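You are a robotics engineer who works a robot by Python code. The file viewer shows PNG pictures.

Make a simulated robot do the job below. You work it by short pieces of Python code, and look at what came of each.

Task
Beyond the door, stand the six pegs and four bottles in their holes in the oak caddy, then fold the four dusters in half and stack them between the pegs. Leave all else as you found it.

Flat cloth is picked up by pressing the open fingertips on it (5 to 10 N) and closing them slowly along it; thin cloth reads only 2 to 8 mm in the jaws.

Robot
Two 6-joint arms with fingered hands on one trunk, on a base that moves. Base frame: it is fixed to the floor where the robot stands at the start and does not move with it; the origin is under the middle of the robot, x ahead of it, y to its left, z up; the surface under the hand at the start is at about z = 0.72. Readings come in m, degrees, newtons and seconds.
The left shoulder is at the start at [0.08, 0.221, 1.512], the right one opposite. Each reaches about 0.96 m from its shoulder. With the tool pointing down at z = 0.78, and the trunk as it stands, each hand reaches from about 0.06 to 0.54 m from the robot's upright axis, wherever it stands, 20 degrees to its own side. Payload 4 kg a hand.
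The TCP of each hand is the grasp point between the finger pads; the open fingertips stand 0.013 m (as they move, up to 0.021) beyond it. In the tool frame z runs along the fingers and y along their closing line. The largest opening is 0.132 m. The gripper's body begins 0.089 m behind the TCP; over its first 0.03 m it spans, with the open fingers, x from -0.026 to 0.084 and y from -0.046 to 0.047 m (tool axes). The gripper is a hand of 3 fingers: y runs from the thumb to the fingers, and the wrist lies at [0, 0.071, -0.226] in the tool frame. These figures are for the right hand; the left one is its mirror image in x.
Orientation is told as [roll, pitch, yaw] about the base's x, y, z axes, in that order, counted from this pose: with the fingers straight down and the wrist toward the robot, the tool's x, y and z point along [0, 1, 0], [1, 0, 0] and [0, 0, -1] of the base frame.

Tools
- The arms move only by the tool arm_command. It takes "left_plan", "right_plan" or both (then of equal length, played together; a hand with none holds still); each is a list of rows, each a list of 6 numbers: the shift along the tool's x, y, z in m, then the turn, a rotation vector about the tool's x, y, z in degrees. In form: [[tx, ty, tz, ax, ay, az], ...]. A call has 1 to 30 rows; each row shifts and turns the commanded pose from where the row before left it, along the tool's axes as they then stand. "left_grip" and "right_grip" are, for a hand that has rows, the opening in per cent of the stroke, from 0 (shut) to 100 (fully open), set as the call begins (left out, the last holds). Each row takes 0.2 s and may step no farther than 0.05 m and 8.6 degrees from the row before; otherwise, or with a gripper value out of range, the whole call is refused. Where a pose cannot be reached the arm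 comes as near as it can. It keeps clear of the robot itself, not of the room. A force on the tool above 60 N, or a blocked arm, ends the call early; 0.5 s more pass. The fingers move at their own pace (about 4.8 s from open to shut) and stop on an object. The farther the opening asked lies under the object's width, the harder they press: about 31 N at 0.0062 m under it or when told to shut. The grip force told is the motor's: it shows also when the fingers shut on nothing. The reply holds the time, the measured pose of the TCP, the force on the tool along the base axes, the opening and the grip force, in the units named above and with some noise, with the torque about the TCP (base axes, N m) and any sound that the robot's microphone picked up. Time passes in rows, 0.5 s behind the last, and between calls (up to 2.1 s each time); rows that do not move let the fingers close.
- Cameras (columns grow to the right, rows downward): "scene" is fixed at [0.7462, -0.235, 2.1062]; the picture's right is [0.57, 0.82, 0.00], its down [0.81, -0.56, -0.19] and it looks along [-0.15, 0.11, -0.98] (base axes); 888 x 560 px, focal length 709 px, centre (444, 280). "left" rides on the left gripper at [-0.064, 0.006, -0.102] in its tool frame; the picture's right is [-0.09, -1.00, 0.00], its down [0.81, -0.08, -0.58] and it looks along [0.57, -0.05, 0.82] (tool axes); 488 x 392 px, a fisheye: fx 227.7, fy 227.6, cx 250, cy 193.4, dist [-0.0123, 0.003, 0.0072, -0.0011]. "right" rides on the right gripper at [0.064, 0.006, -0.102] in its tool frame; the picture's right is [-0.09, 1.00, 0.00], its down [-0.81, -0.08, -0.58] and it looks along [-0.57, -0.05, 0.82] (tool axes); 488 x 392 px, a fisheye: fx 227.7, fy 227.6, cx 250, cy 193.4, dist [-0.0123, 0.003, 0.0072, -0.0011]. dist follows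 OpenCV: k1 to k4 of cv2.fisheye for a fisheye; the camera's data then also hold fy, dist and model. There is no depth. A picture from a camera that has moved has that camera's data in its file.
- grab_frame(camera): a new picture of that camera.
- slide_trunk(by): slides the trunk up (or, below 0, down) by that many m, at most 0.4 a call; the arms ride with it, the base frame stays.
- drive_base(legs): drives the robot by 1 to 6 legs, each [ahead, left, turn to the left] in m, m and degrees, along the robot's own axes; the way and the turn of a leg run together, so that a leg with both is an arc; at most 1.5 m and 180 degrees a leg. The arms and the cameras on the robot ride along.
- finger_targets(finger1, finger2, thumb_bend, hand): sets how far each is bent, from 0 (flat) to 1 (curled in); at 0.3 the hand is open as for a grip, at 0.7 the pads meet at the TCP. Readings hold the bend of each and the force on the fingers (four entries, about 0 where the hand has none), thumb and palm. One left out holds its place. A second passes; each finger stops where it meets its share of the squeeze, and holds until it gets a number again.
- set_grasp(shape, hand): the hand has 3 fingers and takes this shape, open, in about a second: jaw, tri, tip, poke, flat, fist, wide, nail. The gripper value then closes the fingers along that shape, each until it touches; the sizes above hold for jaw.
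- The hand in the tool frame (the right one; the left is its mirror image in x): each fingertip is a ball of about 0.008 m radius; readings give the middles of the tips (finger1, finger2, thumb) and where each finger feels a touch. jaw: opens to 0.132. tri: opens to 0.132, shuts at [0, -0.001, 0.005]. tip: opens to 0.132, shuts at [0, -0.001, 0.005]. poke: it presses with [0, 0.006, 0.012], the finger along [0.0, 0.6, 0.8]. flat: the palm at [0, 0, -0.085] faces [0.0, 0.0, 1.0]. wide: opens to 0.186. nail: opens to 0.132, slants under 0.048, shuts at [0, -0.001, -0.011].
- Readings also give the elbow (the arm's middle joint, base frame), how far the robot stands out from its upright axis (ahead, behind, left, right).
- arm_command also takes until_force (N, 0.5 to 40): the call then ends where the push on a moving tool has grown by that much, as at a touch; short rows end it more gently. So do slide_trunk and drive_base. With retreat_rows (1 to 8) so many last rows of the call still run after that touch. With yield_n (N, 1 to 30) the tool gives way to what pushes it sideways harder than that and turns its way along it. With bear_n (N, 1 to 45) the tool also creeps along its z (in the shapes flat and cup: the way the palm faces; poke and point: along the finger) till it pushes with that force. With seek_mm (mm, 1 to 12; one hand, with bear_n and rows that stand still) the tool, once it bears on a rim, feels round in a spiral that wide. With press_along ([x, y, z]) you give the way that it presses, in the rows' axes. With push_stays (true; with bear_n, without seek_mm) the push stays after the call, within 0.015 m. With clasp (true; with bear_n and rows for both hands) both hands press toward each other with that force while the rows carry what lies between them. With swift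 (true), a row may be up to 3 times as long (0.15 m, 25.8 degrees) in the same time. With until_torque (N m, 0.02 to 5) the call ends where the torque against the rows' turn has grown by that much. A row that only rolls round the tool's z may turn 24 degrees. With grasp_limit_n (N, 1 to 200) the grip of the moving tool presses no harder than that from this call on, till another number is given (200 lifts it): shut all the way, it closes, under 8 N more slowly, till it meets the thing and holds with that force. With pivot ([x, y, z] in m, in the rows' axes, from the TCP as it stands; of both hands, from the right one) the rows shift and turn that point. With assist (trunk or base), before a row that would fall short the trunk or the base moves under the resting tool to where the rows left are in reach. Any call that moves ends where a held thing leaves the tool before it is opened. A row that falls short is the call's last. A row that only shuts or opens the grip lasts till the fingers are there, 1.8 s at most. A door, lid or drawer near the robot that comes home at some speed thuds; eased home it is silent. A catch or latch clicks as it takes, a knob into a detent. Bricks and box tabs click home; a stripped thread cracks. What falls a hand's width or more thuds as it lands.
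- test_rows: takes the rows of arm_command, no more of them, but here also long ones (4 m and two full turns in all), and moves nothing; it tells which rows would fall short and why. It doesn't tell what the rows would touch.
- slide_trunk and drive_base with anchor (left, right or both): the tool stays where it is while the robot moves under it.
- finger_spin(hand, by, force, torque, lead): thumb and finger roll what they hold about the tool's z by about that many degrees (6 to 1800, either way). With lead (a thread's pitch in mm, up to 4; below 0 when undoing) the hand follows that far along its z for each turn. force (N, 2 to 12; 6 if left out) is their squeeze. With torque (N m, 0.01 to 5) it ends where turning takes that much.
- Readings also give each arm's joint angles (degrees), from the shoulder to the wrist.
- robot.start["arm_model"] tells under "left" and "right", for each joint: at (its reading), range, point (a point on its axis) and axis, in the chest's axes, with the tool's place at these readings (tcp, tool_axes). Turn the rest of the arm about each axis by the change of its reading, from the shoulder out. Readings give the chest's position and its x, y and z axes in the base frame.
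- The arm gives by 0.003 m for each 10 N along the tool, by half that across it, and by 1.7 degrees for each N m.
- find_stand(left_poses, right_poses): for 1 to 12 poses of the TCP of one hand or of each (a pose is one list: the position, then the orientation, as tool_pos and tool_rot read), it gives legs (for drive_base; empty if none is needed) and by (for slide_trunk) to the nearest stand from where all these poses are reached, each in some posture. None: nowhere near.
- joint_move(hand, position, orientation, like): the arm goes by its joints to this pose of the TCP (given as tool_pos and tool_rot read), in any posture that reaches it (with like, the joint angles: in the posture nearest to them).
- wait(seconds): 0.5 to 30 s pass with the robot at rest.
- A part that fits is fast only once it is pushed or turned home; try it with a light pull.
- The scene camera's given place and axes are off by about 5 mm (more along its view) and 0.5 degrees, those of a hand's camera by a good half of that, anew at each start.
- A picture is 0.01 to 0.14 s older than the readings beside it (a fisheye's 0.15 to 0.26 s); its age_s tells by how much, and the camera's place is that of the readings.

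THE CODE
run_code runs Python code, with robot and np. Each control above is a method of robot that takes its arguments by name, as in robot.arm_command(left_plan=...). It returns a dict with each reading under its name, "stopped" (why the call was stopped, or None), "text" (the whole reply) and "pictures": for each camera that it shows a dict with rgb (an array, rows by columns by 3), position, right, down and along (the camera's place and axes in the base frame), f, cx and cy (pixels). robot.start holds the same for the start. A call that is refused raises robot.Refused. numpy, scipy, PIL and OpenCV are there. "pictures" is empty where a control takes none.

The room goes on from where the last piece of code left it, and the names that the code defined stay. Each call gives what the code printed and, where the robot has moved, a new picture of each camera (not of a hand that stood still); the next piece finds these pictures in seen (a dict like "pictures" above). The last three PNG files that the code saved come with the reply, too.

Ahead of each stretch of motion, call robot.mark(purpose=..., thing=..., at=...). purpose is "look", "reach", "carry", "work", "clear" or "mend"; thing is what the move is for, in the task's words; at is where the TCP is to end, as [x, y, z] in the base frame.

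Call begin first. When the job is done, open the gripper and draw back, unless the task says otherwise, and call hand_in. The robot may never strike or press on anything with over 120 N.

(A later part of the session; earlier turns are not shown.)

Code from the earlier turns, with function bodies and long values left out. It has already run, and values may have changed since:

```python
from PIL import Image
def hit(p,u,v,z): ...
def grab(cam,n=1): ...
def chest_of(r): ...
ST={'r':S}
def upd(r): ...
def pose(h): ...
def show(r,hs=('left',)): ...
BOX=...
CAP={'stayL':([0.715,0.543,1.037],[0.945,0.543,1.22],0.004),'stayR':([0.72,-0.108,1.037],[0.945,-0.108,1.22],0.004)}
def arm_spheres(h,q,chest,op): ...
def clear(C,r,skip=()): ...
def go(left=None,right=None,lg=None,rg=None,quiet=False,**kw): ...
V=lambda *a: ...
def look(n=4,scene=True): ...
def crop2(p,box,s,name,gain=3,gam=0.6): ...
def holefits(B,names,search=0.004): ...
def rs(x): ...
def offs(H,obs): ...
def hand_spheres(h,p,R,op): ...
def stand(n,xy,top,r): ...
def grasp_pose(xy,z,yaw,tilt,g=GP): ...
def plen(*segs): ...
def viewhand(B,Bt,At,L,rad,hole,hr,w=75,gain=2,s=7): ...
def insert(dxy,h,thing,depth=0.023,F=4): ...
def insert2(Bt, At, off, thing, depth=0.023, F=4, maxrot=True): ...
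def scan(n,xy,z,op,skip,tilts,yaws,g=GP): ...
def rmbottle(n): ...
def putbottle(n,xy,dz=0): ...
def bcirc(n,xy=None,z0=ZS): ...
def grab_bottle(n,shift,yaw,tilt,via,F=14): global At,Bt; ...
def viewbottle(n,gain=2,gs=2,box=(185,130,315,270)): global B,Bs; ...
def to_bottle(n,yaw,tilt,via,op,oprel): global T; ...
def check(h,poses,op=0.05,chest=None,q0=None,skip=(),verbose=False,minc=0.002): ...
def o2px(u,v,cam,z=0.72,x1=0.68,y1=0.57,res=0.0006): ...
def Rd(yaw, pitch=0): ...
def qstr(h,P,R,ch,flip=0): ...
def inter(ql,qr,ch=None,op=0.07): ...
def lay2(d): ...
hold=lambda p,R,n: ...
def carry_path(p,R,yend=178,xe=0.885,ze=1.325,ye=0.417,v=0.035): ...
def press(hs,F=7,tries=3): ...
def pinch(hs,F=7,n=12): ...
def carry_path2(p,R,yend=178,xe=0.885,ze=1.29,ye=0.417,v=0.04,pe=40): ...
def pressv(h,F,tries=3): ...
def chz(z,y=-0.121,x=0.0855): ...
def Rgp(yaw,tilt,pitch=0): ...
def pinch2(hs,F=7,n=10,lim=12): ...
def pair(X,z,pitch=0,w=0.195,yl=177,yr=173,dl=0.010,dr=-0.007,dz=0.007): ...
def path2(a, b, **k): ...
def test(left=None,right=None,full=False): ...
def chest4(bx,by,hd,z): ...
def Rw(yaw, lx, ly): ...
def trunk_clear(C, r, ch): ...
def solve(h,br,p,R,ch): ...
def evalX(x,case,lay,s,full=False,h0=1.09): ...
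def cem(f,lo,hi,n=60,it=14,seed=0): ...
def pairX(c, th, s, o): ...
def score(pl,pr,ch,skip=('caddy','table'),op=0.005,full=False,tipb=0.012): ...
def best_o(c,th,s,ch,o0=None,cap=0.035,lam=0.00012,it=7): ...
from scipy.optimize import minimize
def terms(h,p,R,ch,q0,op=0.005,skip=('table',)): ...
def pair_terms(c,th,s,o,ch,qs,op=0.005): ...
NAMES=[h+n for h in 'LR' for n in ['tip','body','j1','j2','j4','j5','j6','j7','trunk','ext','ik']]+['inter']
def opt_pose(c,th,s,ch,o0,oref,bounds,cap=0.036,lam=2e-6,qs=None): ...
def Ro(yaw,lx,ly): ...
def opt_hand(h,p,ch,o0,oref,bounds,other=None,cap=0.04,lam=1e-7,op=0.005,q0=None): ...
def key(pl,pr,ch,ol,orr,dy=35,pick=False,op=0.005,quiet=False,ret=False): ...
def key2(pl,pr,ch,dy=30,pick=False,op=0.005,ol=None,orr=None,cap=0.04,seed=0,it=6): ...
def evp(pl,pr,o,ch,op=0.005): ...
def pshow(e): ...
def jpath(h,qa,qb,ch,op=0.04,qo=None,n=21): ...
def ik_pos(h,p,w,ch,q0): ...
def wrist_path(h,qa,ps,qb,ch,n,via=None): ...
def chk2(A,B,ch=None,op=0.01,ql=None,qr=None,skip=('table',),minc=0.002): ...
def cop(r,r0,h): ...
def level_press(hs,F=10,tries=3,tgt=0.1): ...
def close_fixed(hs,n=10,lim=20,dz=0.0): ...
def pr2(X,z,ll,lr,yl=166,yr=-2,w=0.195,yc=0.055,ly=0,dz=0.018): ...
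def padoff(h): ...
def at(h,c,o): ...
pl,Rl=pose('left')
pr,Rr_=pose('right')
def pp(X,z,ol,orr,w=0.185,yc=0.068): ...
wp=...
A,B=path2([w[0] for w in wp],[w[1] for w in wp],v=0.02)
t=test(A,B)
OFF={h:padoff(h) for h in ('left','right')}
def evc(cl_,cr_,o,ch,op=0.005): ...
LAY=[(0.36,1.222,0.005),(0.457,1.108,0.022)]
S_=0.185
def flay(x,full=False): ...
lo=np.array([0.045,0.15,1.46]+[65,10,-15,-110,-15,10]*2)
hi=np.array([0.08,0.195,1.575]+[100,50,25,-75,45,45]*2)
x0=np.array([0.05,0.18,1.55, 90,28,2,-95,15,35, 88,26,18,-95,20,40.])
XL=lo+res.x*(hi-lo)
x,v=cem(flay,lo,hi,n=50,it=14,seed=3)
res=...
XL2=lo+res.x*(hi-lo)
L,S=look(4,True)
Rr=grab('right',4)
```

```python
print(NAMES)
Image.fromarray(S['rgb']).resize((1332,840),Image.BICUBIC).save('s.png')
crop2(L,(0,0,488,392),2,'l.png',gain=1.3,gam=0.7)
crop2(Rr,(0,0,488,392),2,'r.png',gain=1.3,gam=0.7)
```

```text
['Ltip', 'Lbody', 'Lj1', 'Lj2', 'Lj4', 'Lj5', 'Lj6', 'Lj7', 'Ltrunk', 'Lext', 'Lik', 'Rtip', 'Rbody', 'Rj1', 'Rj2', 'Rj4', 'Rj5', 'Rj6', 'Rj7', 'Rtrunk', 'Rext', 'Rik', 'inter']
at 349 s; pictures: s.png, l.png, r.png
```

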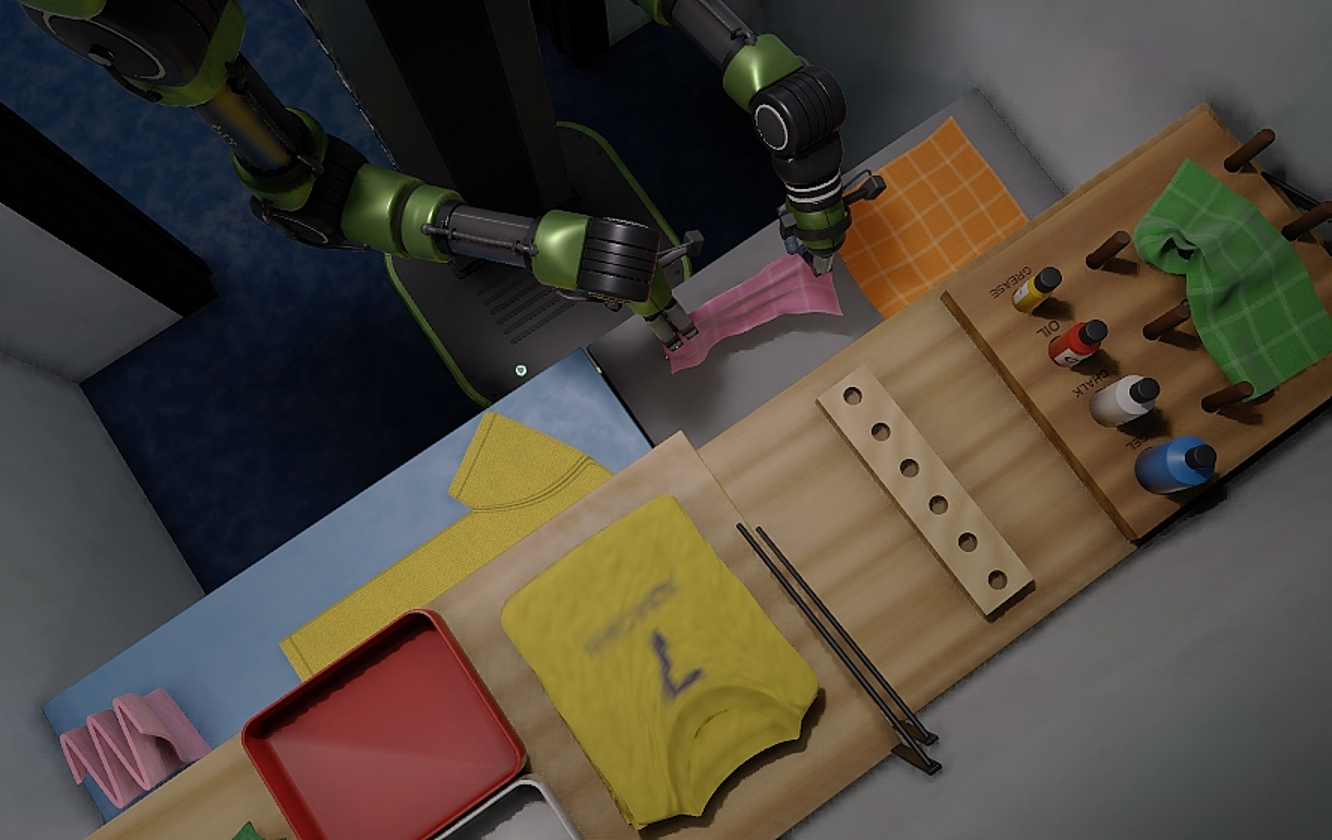

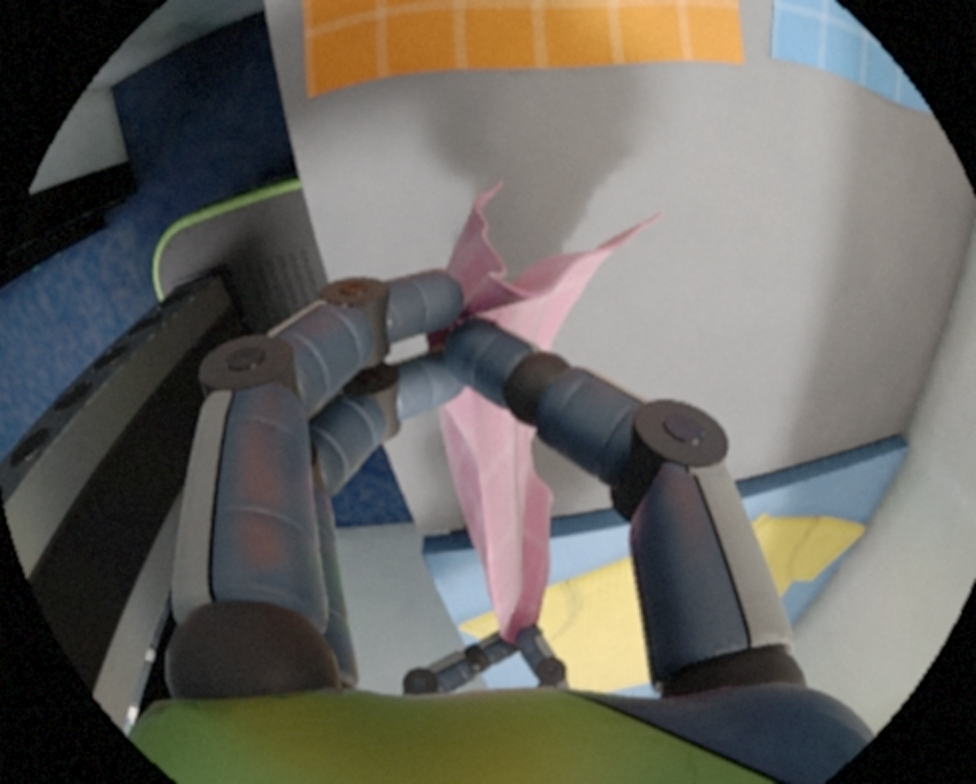

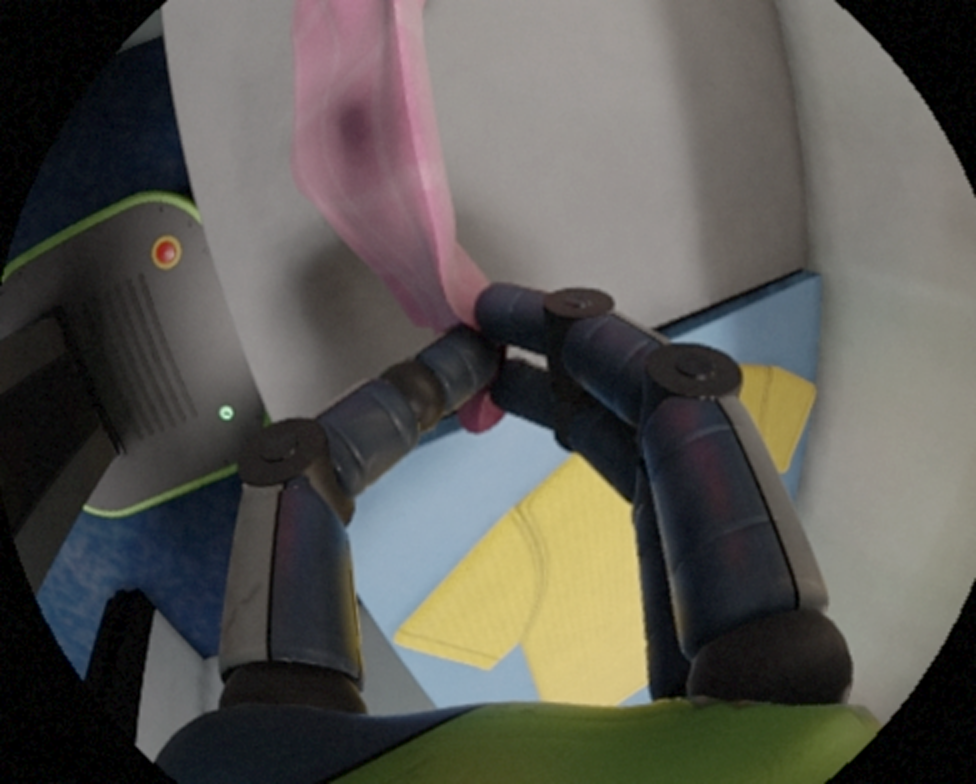

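```python
print(BOX); print(CAP.keys())
r=ST['r']; ch0=chest_of(r)
chN=(ch0[0]+V(-0.037,0.245,0.13),ch0[1])
sh=chN[0]-ch0[0]
pL,RL=pose('left'); pR,RR=pose('right')
cL=pL+RL@OFF['left']+sh; cR=pR+RR@OFF['right']+sh
print(cL,cR,np.linalg.norm(cL-cR))
S_=0.185
def pair(mid,th,ol,orr,s=None):
    s=s or S_
    d=V(-np.sin(np.radians(th)),np.cos(np.radians(th)),0)
    return at('left',mid+d*s/2,ol),at('right',mid-d*s/2,orr)
KEYS=[(V(0.545,0.355,1.11),-3,(168,22,10),(-18,42,19)),
      (V(0.605,0.362,1.225),-17,(163,15,13),(-41,46,15)),
      (V(0.683,0.385,1.24),-51,(135,22,8),(-68,20,24)),
      (V(0.76,0.395,1.235),-80,(98,28,4),(-88,17,30)),
      (V(0.79,0.385,1.228),-90,(86,29,2),(-94,18,32))]
WL=[(pL+sh,RL)]+[pair(*k)[0] for k in KEYS]; WR=[(pR+sh,RR)]+[pair(*k)[1] for k in KEYS]
A,B=path2(WL,WR,v=0.03,w=6,blend=0.8)
print(len(A))
q1,q2=chk2(A,B,ch=chN,minc=None)
print([round(np.linalg.norm(a[0]+a[1]@OFF['left']-b[0]-b[1]@OFF['right']),3) for a,b in zip(A,B)])
```

```text
{'table': ([0.383, -0.95, 0.0], [0.95, 0.55, 0.7]), 'shelf': ([0.624, -0.112, 1.012], [0.95, 0.556, 1.043]), 'caddy': ([0.637, 0.183, 1.045], [0.942, 0.526, 1.071]), 'wallL': ([-0.4, 0.555, 0], [1.1, 0.8, 2.5]), 'wallF': ([0.95, -1, 0], [1.2, 0.6, 2.5]), 'wallR': ([-0.4, -1.2, 0], [1.1, -0.94, 2.5]), 'shelfR': ([0.607, -0.95, 1.088], [0.95, -0.121, 1.125]), 'wallB': ([-0.45, 0.3, 0], [-0.32, 0.6, 2.5]), 'pink': ([0.42, -0.9, 0.72], [0.6, -0.72, 0.9]), 'holder': ([0.65, 0.015, 1.04], [0.92, 0.078, 1.064]), 'shirts': ([0.63, -0.95, 1.12], [0.95, -0.14, 1.2])}
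dict_keys(['stayL', 'stayR', 'hR2', 'hL2', 'hR1', 'hL1', 'hL0', 'hR0', 'stayR2', 'blue', 'bluecap', 'white', 'whitecap', 'red', 'redcap', 'yellow', 'yellowcap'])
[0.43429897 0.4055006  0.98583868] [0.43202907 0.22074668 0.98643524] 0.18476882119396093
27
left: n=27 ik_err=0.0000 jmargin=11 maxjstep=7 clear=(0.042, 'wallF', 30, 26) qend=[  3.  51.  59.  39. -88.  79.]
right: n=27 ik_err=0.0000 jmargin=9 maxjstep=5 clear=(0.078, 'hR0', 13, 26) qend=[-25.  33.  83.  57. -65. 113.]
between arms 0.034
  trunk [np.float64(0.031), np.float64(0.062)] j6 -88.0 -106.0 j7 161.0 113.0 j4 59.0 83.0
[np.float64(0.185), np.float64(0.185), np.float64(0.185), np.float64(0.185), np.float64(0.185), np.float64(0.185), np.float64(0.184), np.float64(0.184), np.float64(0.184), np.float64(0.184), np.float64(0.184), np.float64(0.182), np.float64(0.179), np.float64(0.177), np.float64(0.177), np.float64(0.178), np.float64(0.18), np.float64(0.183), np.float64(0.183), np.float64(0.18), np.float64(0.179), np.float64(0.179), np.float64(0.181), np.float64(0.183), np.float64(0.184), np.float64(0.184), np.float64(0.185)]
at 349 s; pictures: none, as the robot has not moved
```

```python
robot.mark(purpose='carry',thing='pink duster',at=[0.88,0.46,1.11])
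r=upd(robot.slide_trunk(by=0.13)); show(r,('left','right'))
r=upd(robot.drive_base(legs=[[-0.037,0.244,0.1]])); show(r,('left','right')); print(r['robot x, y, heading'],r['chest position'],r['trunk travel left (down, up)'])
pL,RL=pose('left'); pR,RR=pose('right')
KEYS=[(V(0.545,0.36,1.11),-3,(168,22,10),(-18,42,19)),
      (V(0.605,0.37,1.23),-17,(163,15,13),(-41,46,15)),
      (V(0.683,0.395,1.245),-51,(135,22,8),(-68,20,24)),
      (V(0.755,0.408,1.24),-78,(100,28,6),(-87,17,30)),
      (V(0.79,0.405,1.235),-90,(86,29,5),(-94,18,32))]
WL=[(pL,RL)]+[pair(*k)[0] for k in KEYS]; WR=[(pR,RR)]+[pair(*k)[1] for k in KEYS]
A,B=path2(WL,WR,v=0.03,w=6,blend=0.8)
print(len(A))
q1,q2=chk2(A,B,minc=None); t=test(A,B)
```

```text
t=351.6 stop=None
 left: p=[0.4848, 0.1575, 0.9881] rot=[-0.9, 4.0, 167.1] F=[0.9, 0.5, -1.3] open=0.0066 gf=19.4 q=[4.0, -23.0, 122.0, 13.0, -57.0, 160.0]
 right: p=[0.4716, -0.0257, 0.9904] rot=[12.8, -26.6, -7.0] F=[-0.7, 1.3, -0.6] open=0.0 gf=20.2 q=[-39.0, -6.0, 110.0, 18.0, -106.0, 43.0]
t=354.0 stop=None
 left: p=[0.4488, 0.3968, 0.9879] rot=[-0.7, 4.4, 167.1] F=[0.6, -0.8, -0.8] open=0.0066 gf=19.7 q=[4.0, -23.0, 122.0, 13.0, -56.0, 160.0]
 right: p=[0.436, 0.2131, 0.9914] rot=[12.6, -27.0, -7.0] F=[-0.7, 1.8, -0.2] open=0.0 gf=19.9 q=[-39.0, -6.0, 110.0, 17.0, -106.0, 43.0]
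[0.0539, 0.1758, -0.2] [0.0505, 0.1781, 1.5516] [-0.804, 0.036]
27
left: n=27 ik_err=0.0000 jmargin=12 maxjstep=7 clear=(0.038, 'wallL', 34, 18) qend=[  4.  51.  60.  36. -90.  79.]
right: n=27 ik_err=0.0000 jmargin=10 maxjstep=5 clear=(0.09, 'caddy', 15, 6) qend=[-28.  35.  81.  55. -63. 114.]
between arms 0.021
  trunk [np.float64(0.03), np.float64(0.062)] j6 -90.0 -105.0 j7 160.0 114.0 j4 60.0 81.0
every row is in reach
left fingertips at the last pose, as now bent (base frame): [[0.894, 0.409, 1.24], [0.873, 0.409, 1.228], [0.881, 0.397, 1.237]]
right fingertips at the last pose, as now bent (base frame): [[0.709, 0.398, 1.235], [0.686, 0.401, 1.229], [0.697, 0.408, 1.239]]
at 354 s; pictures: scene, right, left
```

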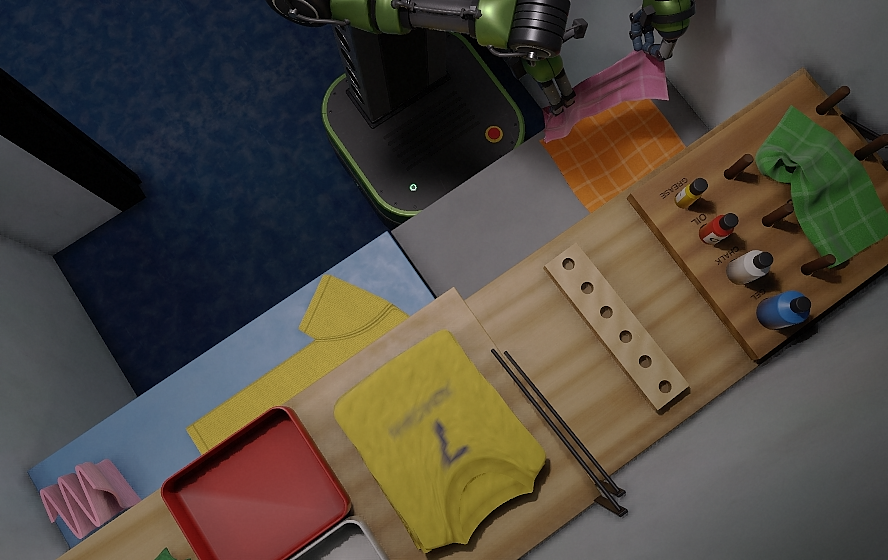

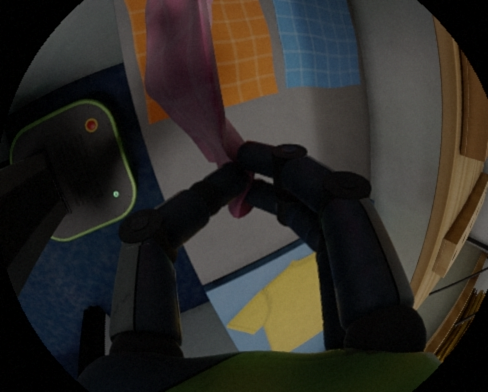

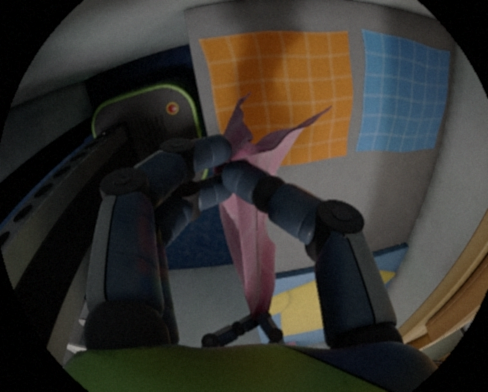

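```python
def interl(ql,qr,ch=None,op=0.01):
    ch=ch or chest_of(ST['r']); out=[]
    for a,b in zip(ql,qr):
        C,r=arm_spheres('left',a,ch,op); D,s=arm_spheres('right',b,ch,op)
        M=(np.linalg.norm(C[:,None]-D[None],axis=2)-r[:,None]-s[None]); out.append((round(float(M.min()),3),)+tuple(int(i) for i in np.unravel_index(M.argmin(),M.shape)))
    return out
KEYS=[(V(0.525,0.355,1.125),-3,(168,24,10),(-18,45,19)),
      (V(0.595,0.365,1.235),-17,(163,17,13),(-41,48,16)),
      (V(0.683,0.39,1.245),-51,(135,20,7),(-69,19,27)),
      (V(0.755,0.405,1.24),-78,(100,26,5),(-88,19,32)),
      (V(0.79,0.405,1.235),-90,(86,28,4),(-94,19,33))]
WL=[(pL,RL)]+[pair(*k)[0] for k in KEYS]; WR=[(pR,RR)]+[pair(*k)[1] for k in KEYS]
A,B=path2(WL,WR,v=0.03,w=6,blend=0.8)
print(len(A))
q1,q2=chk2(A,B,minc=None); print(interl(q1,q2)); t=test(A,B)
```

```text
28
left: n=28 ik_err=0.0000 jmargin=12 maxjstep=7 clear=(0.039, 'wallL', 34, 21) qend=[  4.  52.  59.  37. -90.  79.]
right: n=28 ik_err=0.0000 jmargin=10 maxjstep=5 clear=(0.091, 'hR0', 13, 27) qend=[-28.  34.  81.  56. -62. 113.]
between arms 0.026
  trunk [np.float64(0.03), np.float64(0.062)] j6 -90.0 -105.0 j7 160.0 113.0 j4 59.0 81.0
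[(0.096, 28, 30), (0.096, 29, 30), (0.095, 32, 30), (0.093, 32, 30), (0.091, 32, 30), (0.089, 32, 30), (0.087, 32, 30), (0.086, 32, 30), (0.086, 32, 30), (0.087, 32, 30), (0.086, 54, 30), (0.085, 54, 30), (0.087, 54, 30), (0.089, 52, 24), (0.085, 51, 19), (0.079, 51, 19), (0.074, 51, 19), (0.07, 51, 19), (0.067, 51, 19), (0.061, 51, 19), (0.055, 51, 19), (0.049, 51, 19), (0.044, 51, 19), (0.04, 51, 19), (0.037, 51, 19), (0.035, 51, 18), (0.028, 51, 24), (0.026, 51, 24)]
every row is in reach
left fingertips at the last pose, as now bent (base frame): [[0.894, 0.409, 1.24], [0.873, 0.409, 1.228], [0.881, 0.397, 1.237]]
right fingertips at the last pose, as now bent (base frame): [[0.709, 0.398, 1.235], [0.686, 0.401, 1.229], [0.697, 0.408, 1.239]]
at 354 s; pictures: scene
```

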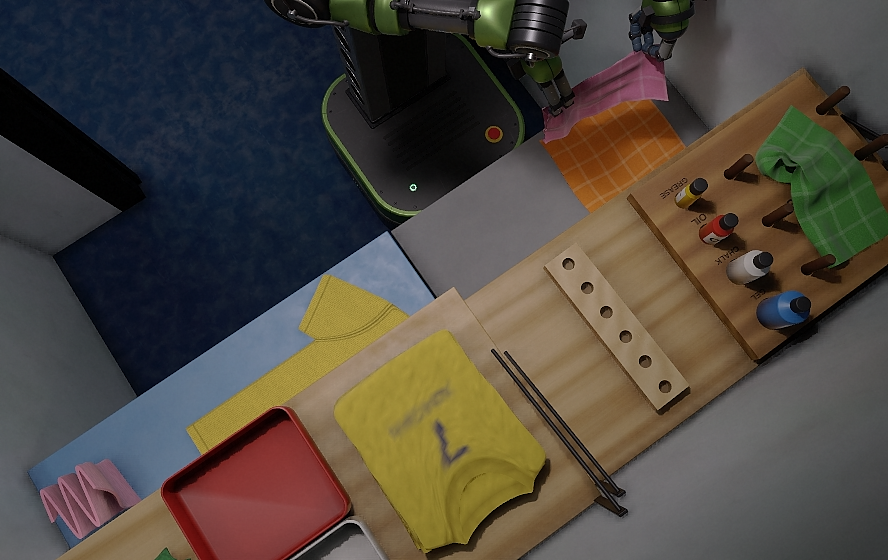

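```python
assert 'every row' in t
KEYS_CARRY=list(KEYS)
r=go(left=A,right=B,until_force=None) if False else go(left=A,right=B)
print(r['chest position'])
L,S=look(4,True); Rr=grab('right',4)
crop2(S,(640,40,888,340),4,'s.png',gain=1.4,gam=0.8)
crop2(L,(0,0,488,392),2,'l.png',gain=1.3,gam=0.7)
crop2(Rr,(0,0,488,392),2,'r.png',gain=1.3,gam=0.7)
```

```text
t=360.4 stop=None
 left: p=[0.8812, 0.3901, 1.2354] rot=[-27.6, -5.9, 87.3] F=[-2.9, 0.5, 2.3] open=0.0062 gf=20.3 q=[4.0, 51.0, 62.0, 38.0, -92.0, 80.0]
 right: p=[0.6986, 0.3985, 1.2356] rot=[18.8, 33.7, -88.3] F=[3.2, 1.1, 0.9] open=0.0 gf=19.8 q=[-28.0, 34.0, 82.0, 56.0, -62.0, 114.0]
[0.0553, 0.1769, 1.5516]
at 361 s; pictures: scene, right, left, s.png, l.png, r.png
```

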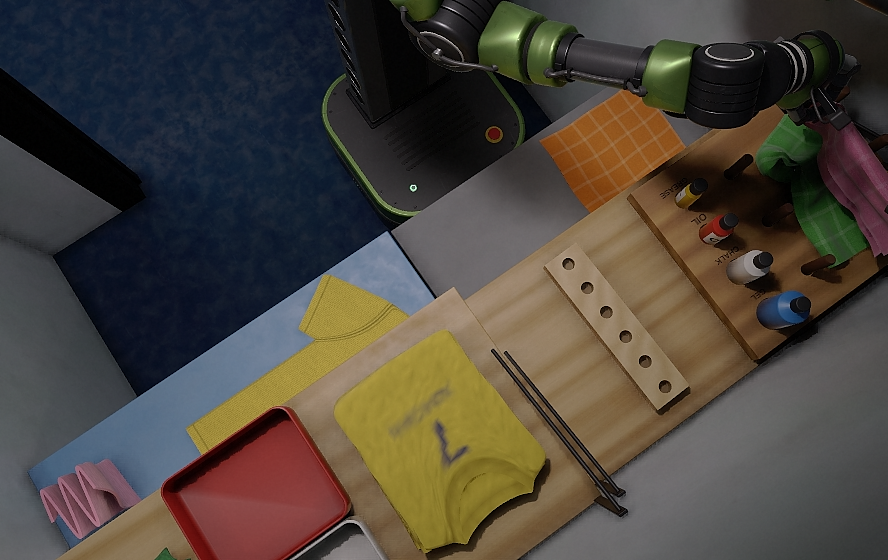

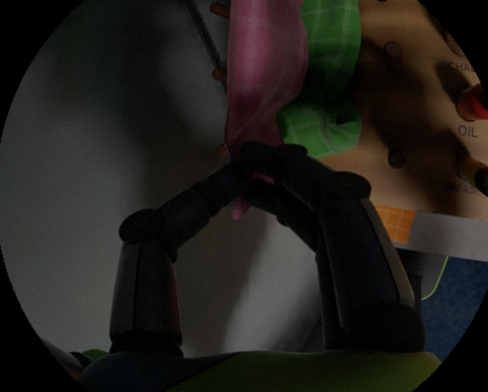

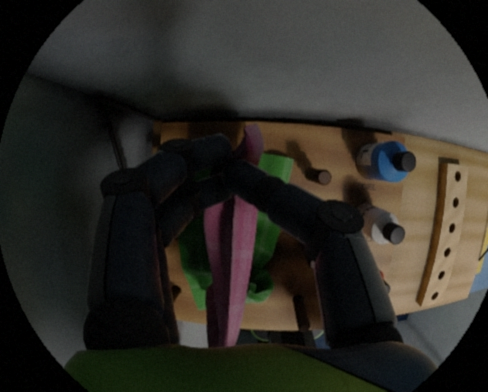

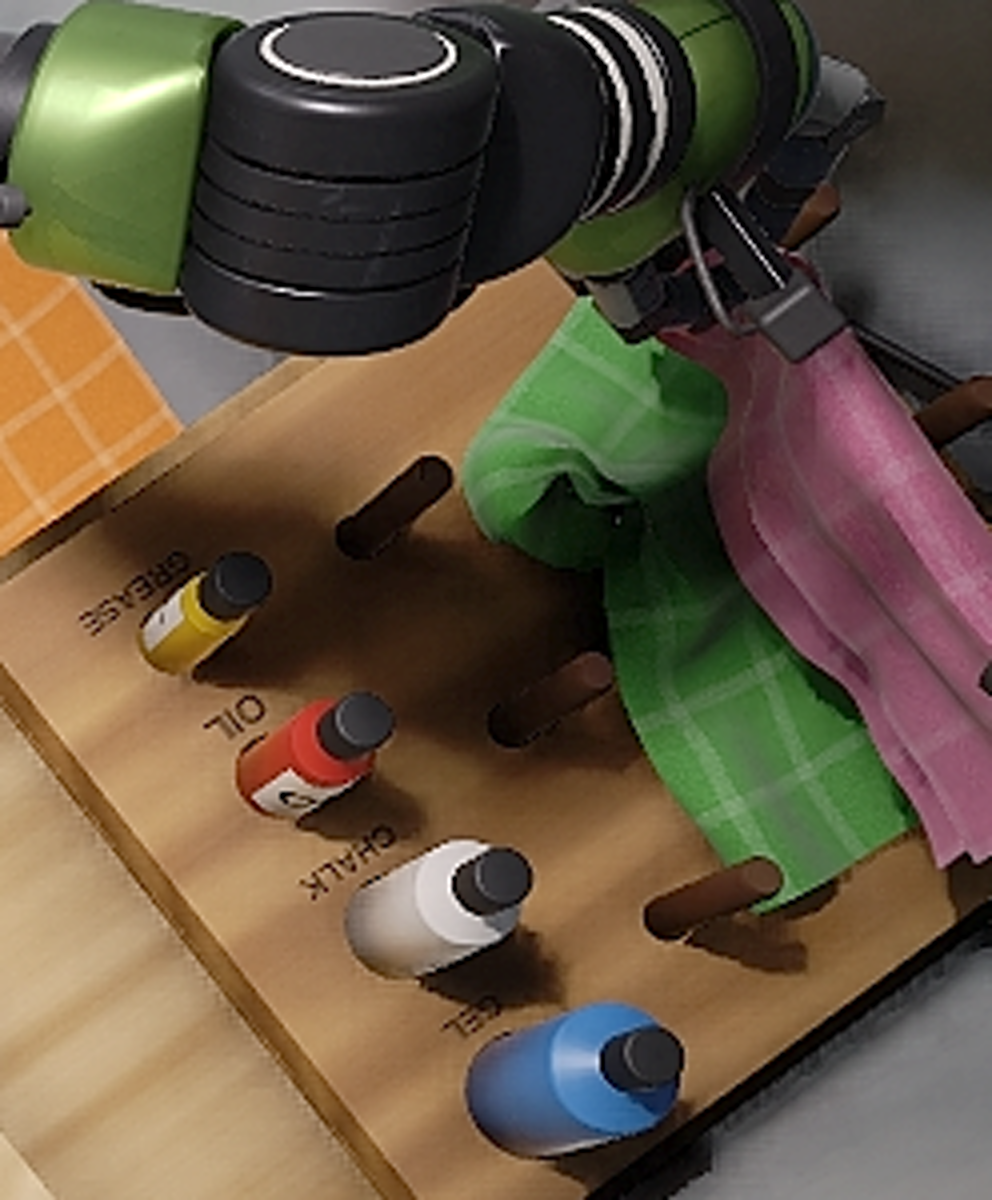

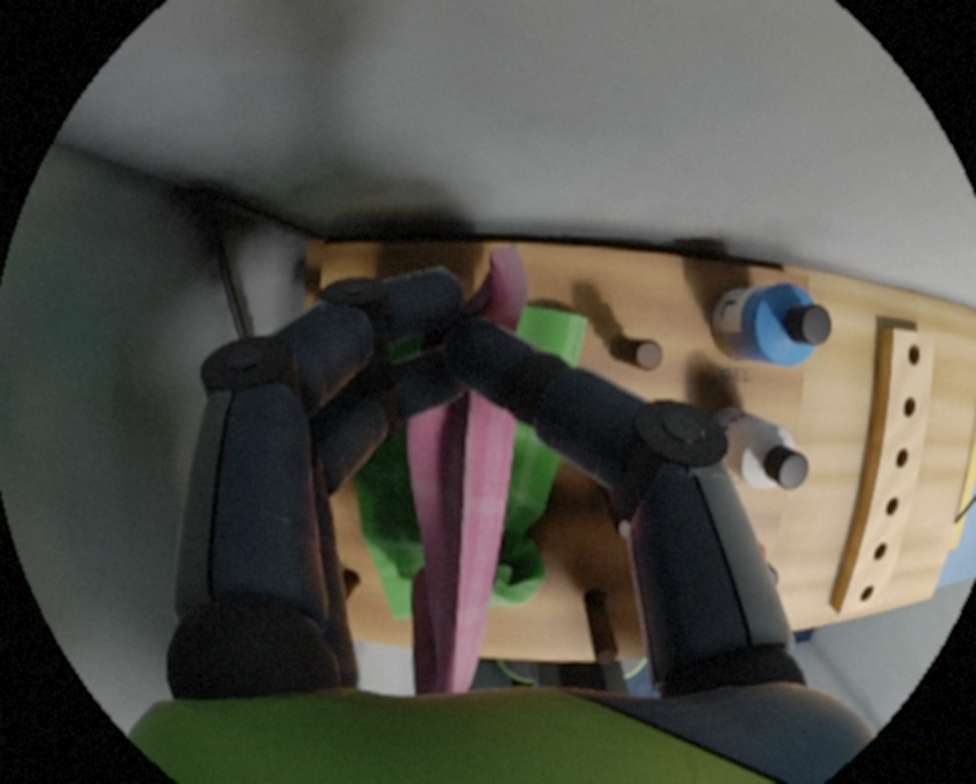

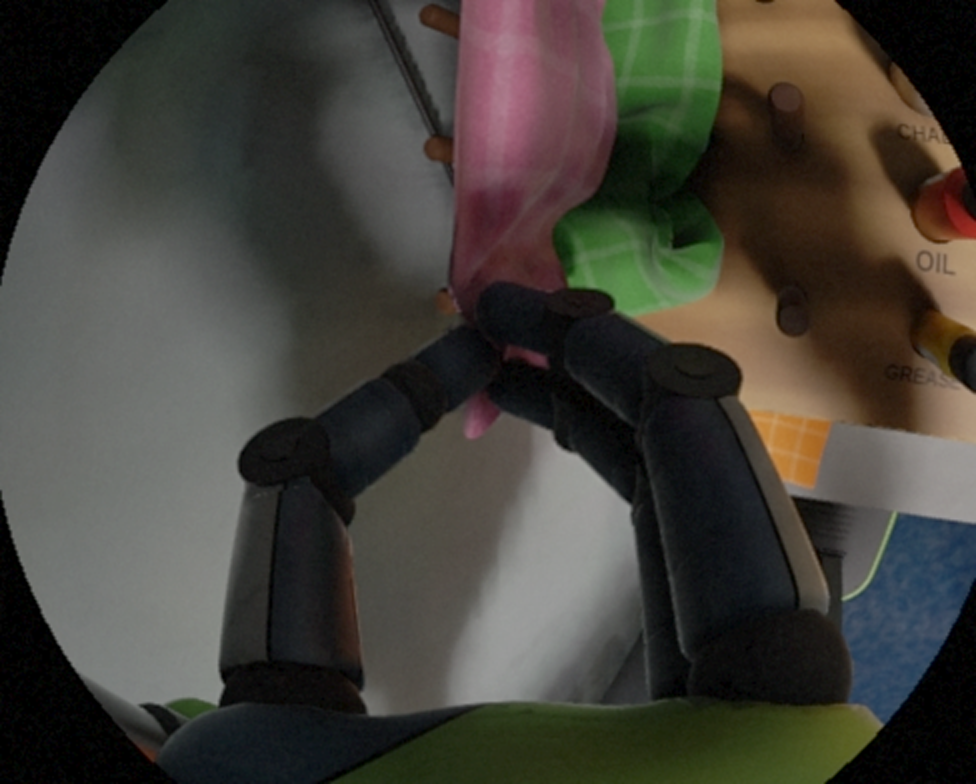

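```python
def hity(p,u,v,y):
    a=hit(p,u,v,1.0); c=np.array(p['position'],float); d=a-c; return c+d*(y-c[1])/d[1]
for (u,v) in [(950,865),(985,860),(905,815),(830,690),(745,580),(708,460),(722,400),(660,335)]:
    uu,vv=u/4+640,v/4+40
    print((u,v),[hit(S,uu,vv,z).round(3) for z in (1.10,1.12,1.14)])
for (u,v) in [(505,250),(527,290),(495,250)]:
    print('L',(u,v),[hit(L,u/2,v/2,z).round(3) for z in (1.10,1.12,1.14)])
for (u,v) in [(602,20),(615,120),(598,190),(555,230),(566,280),(548,360),(470,435)]:
    print('R',(u,v),[hit(Rr,u/2,v/2,z).round(3) for z in (1.10,1.12,1.14)])
```

```text
(950, 865) [array([0.92 , 0.407, 1.1  ]), array([0.917, 0.394, 1.12 ]), array([0.913, 0.381, 1.14 ])]
(985, 860) [array([0.926, 0.418, 1.1  ]), array([0.922, 0.405, 1.12 ]), array([0.919, 0.392, 1.14 ])]
(905, 815) [array([0.897, 0.406, 1.1  ]), array([0.894, 0.393, 1.12 ]), array([0.891, 0.38 , 1.14 ])]
(830, 690) [array([0.846, 0.414, 1.1  ]), array([0.844, 0.402, 1.12 ]), array([0.842, 0.389, 1.14 ])]
(745, 580) [array([0.796, 0.416, 1.1  ]), array([0.795, 0.404, 1.12 ]), array([0.794, 0.391, 1.14 ])]
(708, 460) [array([0.752, 0.436, 1.1  ]), array([0.752, 0.422, 1.12 ]), array([0.752, 0.409, 1.14 ])]
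(722, 400) [array([0.737, 0.455, 1.1  ]), array([0.738, 0.442, 1.12 ]), array([0.738, 0.428, 1.14 ])]
(660, 335) [array([0.705, 0.453, 1.1  ]), array([0.705, 0.439, 1.12 ]), array([0.706, 0.426, 1.14 ])]
L (505, 250) [array([0.932, 0.399, 1.1  ]), array([0.929, 0.398, 1.12 ]), array([0.925, 0.397, 1.14 ])]
L (527, 290) [array([0.91 , 0.386, 1.1  ]), array([0.908, 0.386, 1.12 ]), array([0.906, 0.386, 1.14 ])]
L (495, 250) [array([0.932, 0.405, 1.1  ]), array([0.929, 0.403, 1.12 ]), array([0.925, 0.402, 1.14 ])]
R (602, 20) [array([0.862, 0.416, 1.1  ]), array([0.85 , 0.409, 1.12 ]), array([0.838, 0.402, 1.14 ])]
R (615, 120) [array([0.798, 0.415, 1.1  ]), array([0.792, 0.408, 1.12 ]), array([0.786, 0.401, 1.14 ])]
R (598, 190) [array([0.76 , 0.428, 1.1  ]), array([0.757, 0.42 , 1.12 ]), array([0.755, 0.411, 1.14 ])]
R (555, 230) [array([0.739, 0.456, 1.1  ]), array([0.738, 0.445, 1.12 ]), array([0.737, 0.434, 1.14 ])]
R (566, 280) [array([0.71, 0.45, 1.1 ]), array([0.712, 0.44 , 1.12 ]), array([0.714, 0.43 , 1.14 ])]
R (548, 360) [array([0.662, 0.464, 1.1  ]), array([0.668, 0.453, 1.12 ]), array([0.674, 0.441, 1.14 ])]
R (470, 435) [array([0.6  , 0.531, 1.1  ]), array([0.611, 0.514, 1.12 ]), array([0.623, 0.496, 1.14 ])]
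at 361 s; pictures: none, as the robot has not moved
```

```python
def mixo(a,b,s): return tuple((1-s)*np.array(a,float)+s*np.array(b,float))
oL0,oL1,oR0,oR1=(86,29,2),(84,26,12),(-94,18,32),(-96,19,33)
def laykeys(K,xl=0.881,xr=0.699):
    a=[];b=[]
    for (yl,zl,yr,zr,s) in K:
        a.append(at('left',V(xl,yl,zl),mixo(oL0,oL1,s))); b.append(at('right',V(xr,yr,zr),mixo(oR0,oR1,s)))
    return a,b
K=[(0.352,1.225,0.328,1.23,0),(0.355,1.194,0.335,1.202,0),(0.385,1.168,0.372,1.175,0.3),(0.425,1.135,0.42,1.14,0.7),(0.46,1.108,0.46,1.112,1)]
a,b=laykeys(K,0.8805,0.6995)
A,B=path2([pose('left')]+a,[pose('right')]+b,v=0.012,w=3,blend=0.6)
print(len(A))
q1,q2=chk2(A,B,minc=None); print(interl(q1,q2)); t=test(A,B)
ch=chest_of(ST['r'])
for op in (0.01,0.022,0.03):
    print(op,clear(*arm_spheres('left',q1[-1],ch,op),skip=('caddy',)),clear(*arm_spheres('right',q2[-1],ch,op),skip=('caddy',)))
```

```text
23
left: n=23 ik_err=0.0001 jmargin=24 maxjstep=2 clear=(0.019, 'caddy', 23, 22) qend=[  6.  50.  43.  31. -78.  67.]
right: n=23 ik_err=0.0001 jmargin=45 maxjstep=3 clear=(0.015, 'hR0', 3, 17) qend=[-33.  35.  58.  67. -46.  94.]
between arms 0.027
  trunk [np.float64(0.334), np.float64(0.214)] j6 -91.0 -70.0 j7 82.0 113.0 j4 43.0 58.0
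[(0.027, 51, 24), (0.032, 51, 24), (0.037, 51, 24), (0.042, 51, 24), (0.047, 51, 18), (0.05, 52, 19), (0.052, 52, 19), (0.053, 52, 19), (0.054, 52, 19), (0.054, 25, 30), (0.052, 52, 24), (0.049, 52, 24), (0.046, 51, 25), (0.043, 51, 25), (0.039, 51, 25), (0.037, 51, 25), (0.035, 51, 25), (0.033, 51, 25), (0.032, 51, 25), (0.031, 51, 25), (0.031, 51, 25), (0.031, 51, 25), (0.032, 51, 25)]
every row is in reach
left fingertips at the last pose, as now bent (base frame): [[0.893, 0.465, 1.112], [0.871, 0.465, 1.102], [0.879, 0.453, 1.109]]
right fingertips at the last pose, as now bent (base frame): [[0.709, 0.454, 1.111], [0.686, 0.457, 1.106], [0.697, 0.465, 1.116]]
0.01 (np.float64(0.019930712492055417), 'hL2', 12) (np.float64(0.0229789584206756), 'hL0', 21)
0.022 (np.float64(0.01701837191578408), 'hL2', 12) (np.float64(0.019405700934699337), 'hL0', 21)
0.03 (np.float64(0.015086264663710776), 'hL2', 5) (np.float64(0.01633911512865885), 'hL0', 23)
at 361 s; pictures: scene
```

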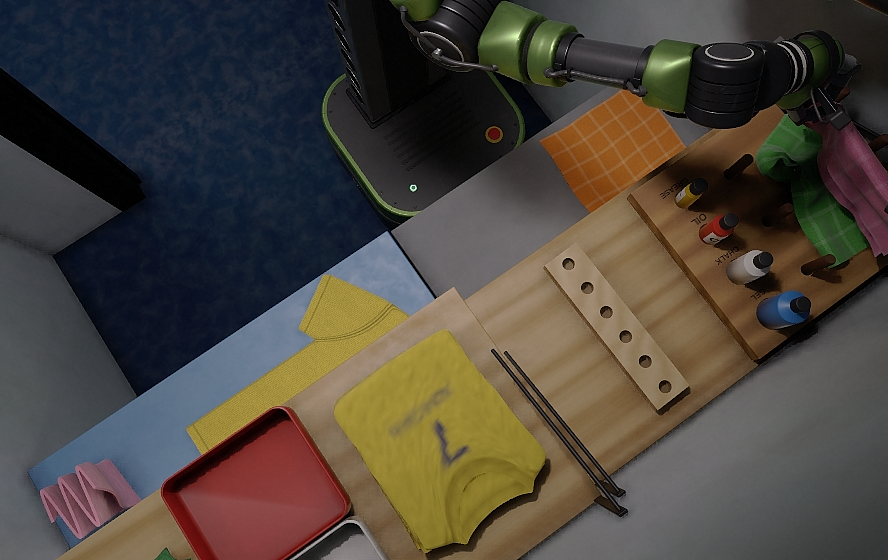

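```python
K=[(0.352,1.225,0.328,1.23,0),(0.355,1.194,0.335,1.202,0),(0.385,1.168,0.374,1.177,0.3)]
a,b=laykeys(K,0.8805,0.6995)
A,B=path2([pose('left')]+a,[pose('right')]+b,v=0.011,w=3,blend=0.6)
q1,q2=chk2(A,B,minc=0.01); t=test(A,B); assert 'every row' in t
r=go(left=A,right=B)
def views(sbox=(680,40,888,320),g=1.5):
    global L,S,Rr
    L,S=look(4,True); Rr=grab('right',4)
    crop2(S,sbox,4,'s.png',gain=g,gam=0.8)
    crop2(L,(0,0,488,392),2,'l.png',gain=g,gam=0.7)
    crop2(Rr,(0,0,488,392),2,'r.png',gain=g,gam=0.7)
views()
```

```text
left: n=15 ik_err=0.0001 jmargin=24 maxjstep=1 clear=(0.028, 'hR2', 23, 13) qend=[  2.  48.  56.  36. -83.  76.]
right: n=15 ik_err=0.0001 jmargin=45 maxjstep=2 clear=(0.027, 'hR0', 13, 14) qend=[-25.  30.  80.  60. -61. 107.]
between arms 0.027
  trunk [np.float64(0.334), np.float64(0.214)] j6 -91.0 -70.0 j7 82.0 113.0 j4 56.0 80.0
every row is in reach
left fingertips at the last pose, as now bent (base frame): [[0.893, 0.391, 1.172], [0.871, 0.39, 1.161], [0.879, 0.379, 1.17]]
right fingertips at the last pose, as now bent (base frame): [[0.709, 0.368, 1.176], [0.686, 0.371, 1.17], [0.697, 0.379, 1.181]]
t=364.1 stop=None
 left: p=[0.88, 0.3711, 1.1677] rot=[-27.7, -6.7, 86.9] F=[-2.3, 0.9, 1.7] open=0.0062 gf=20.2 q=[3.0, 48.0, 57.0, 36.0, -84.0, 76.0]
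 right: p=[0.6984, 0.3686, 1.1774] rot=[17.6, 33.4, -89.4] F=[2.6, 0.9, 0.5] open=0.0 gf=19.8 q=[-25.0, 29.0, 80.0, 60.0, -61.0, 107.0]
at 364 s; pictures: scene, right, left, s.png, l.png, r.png
```

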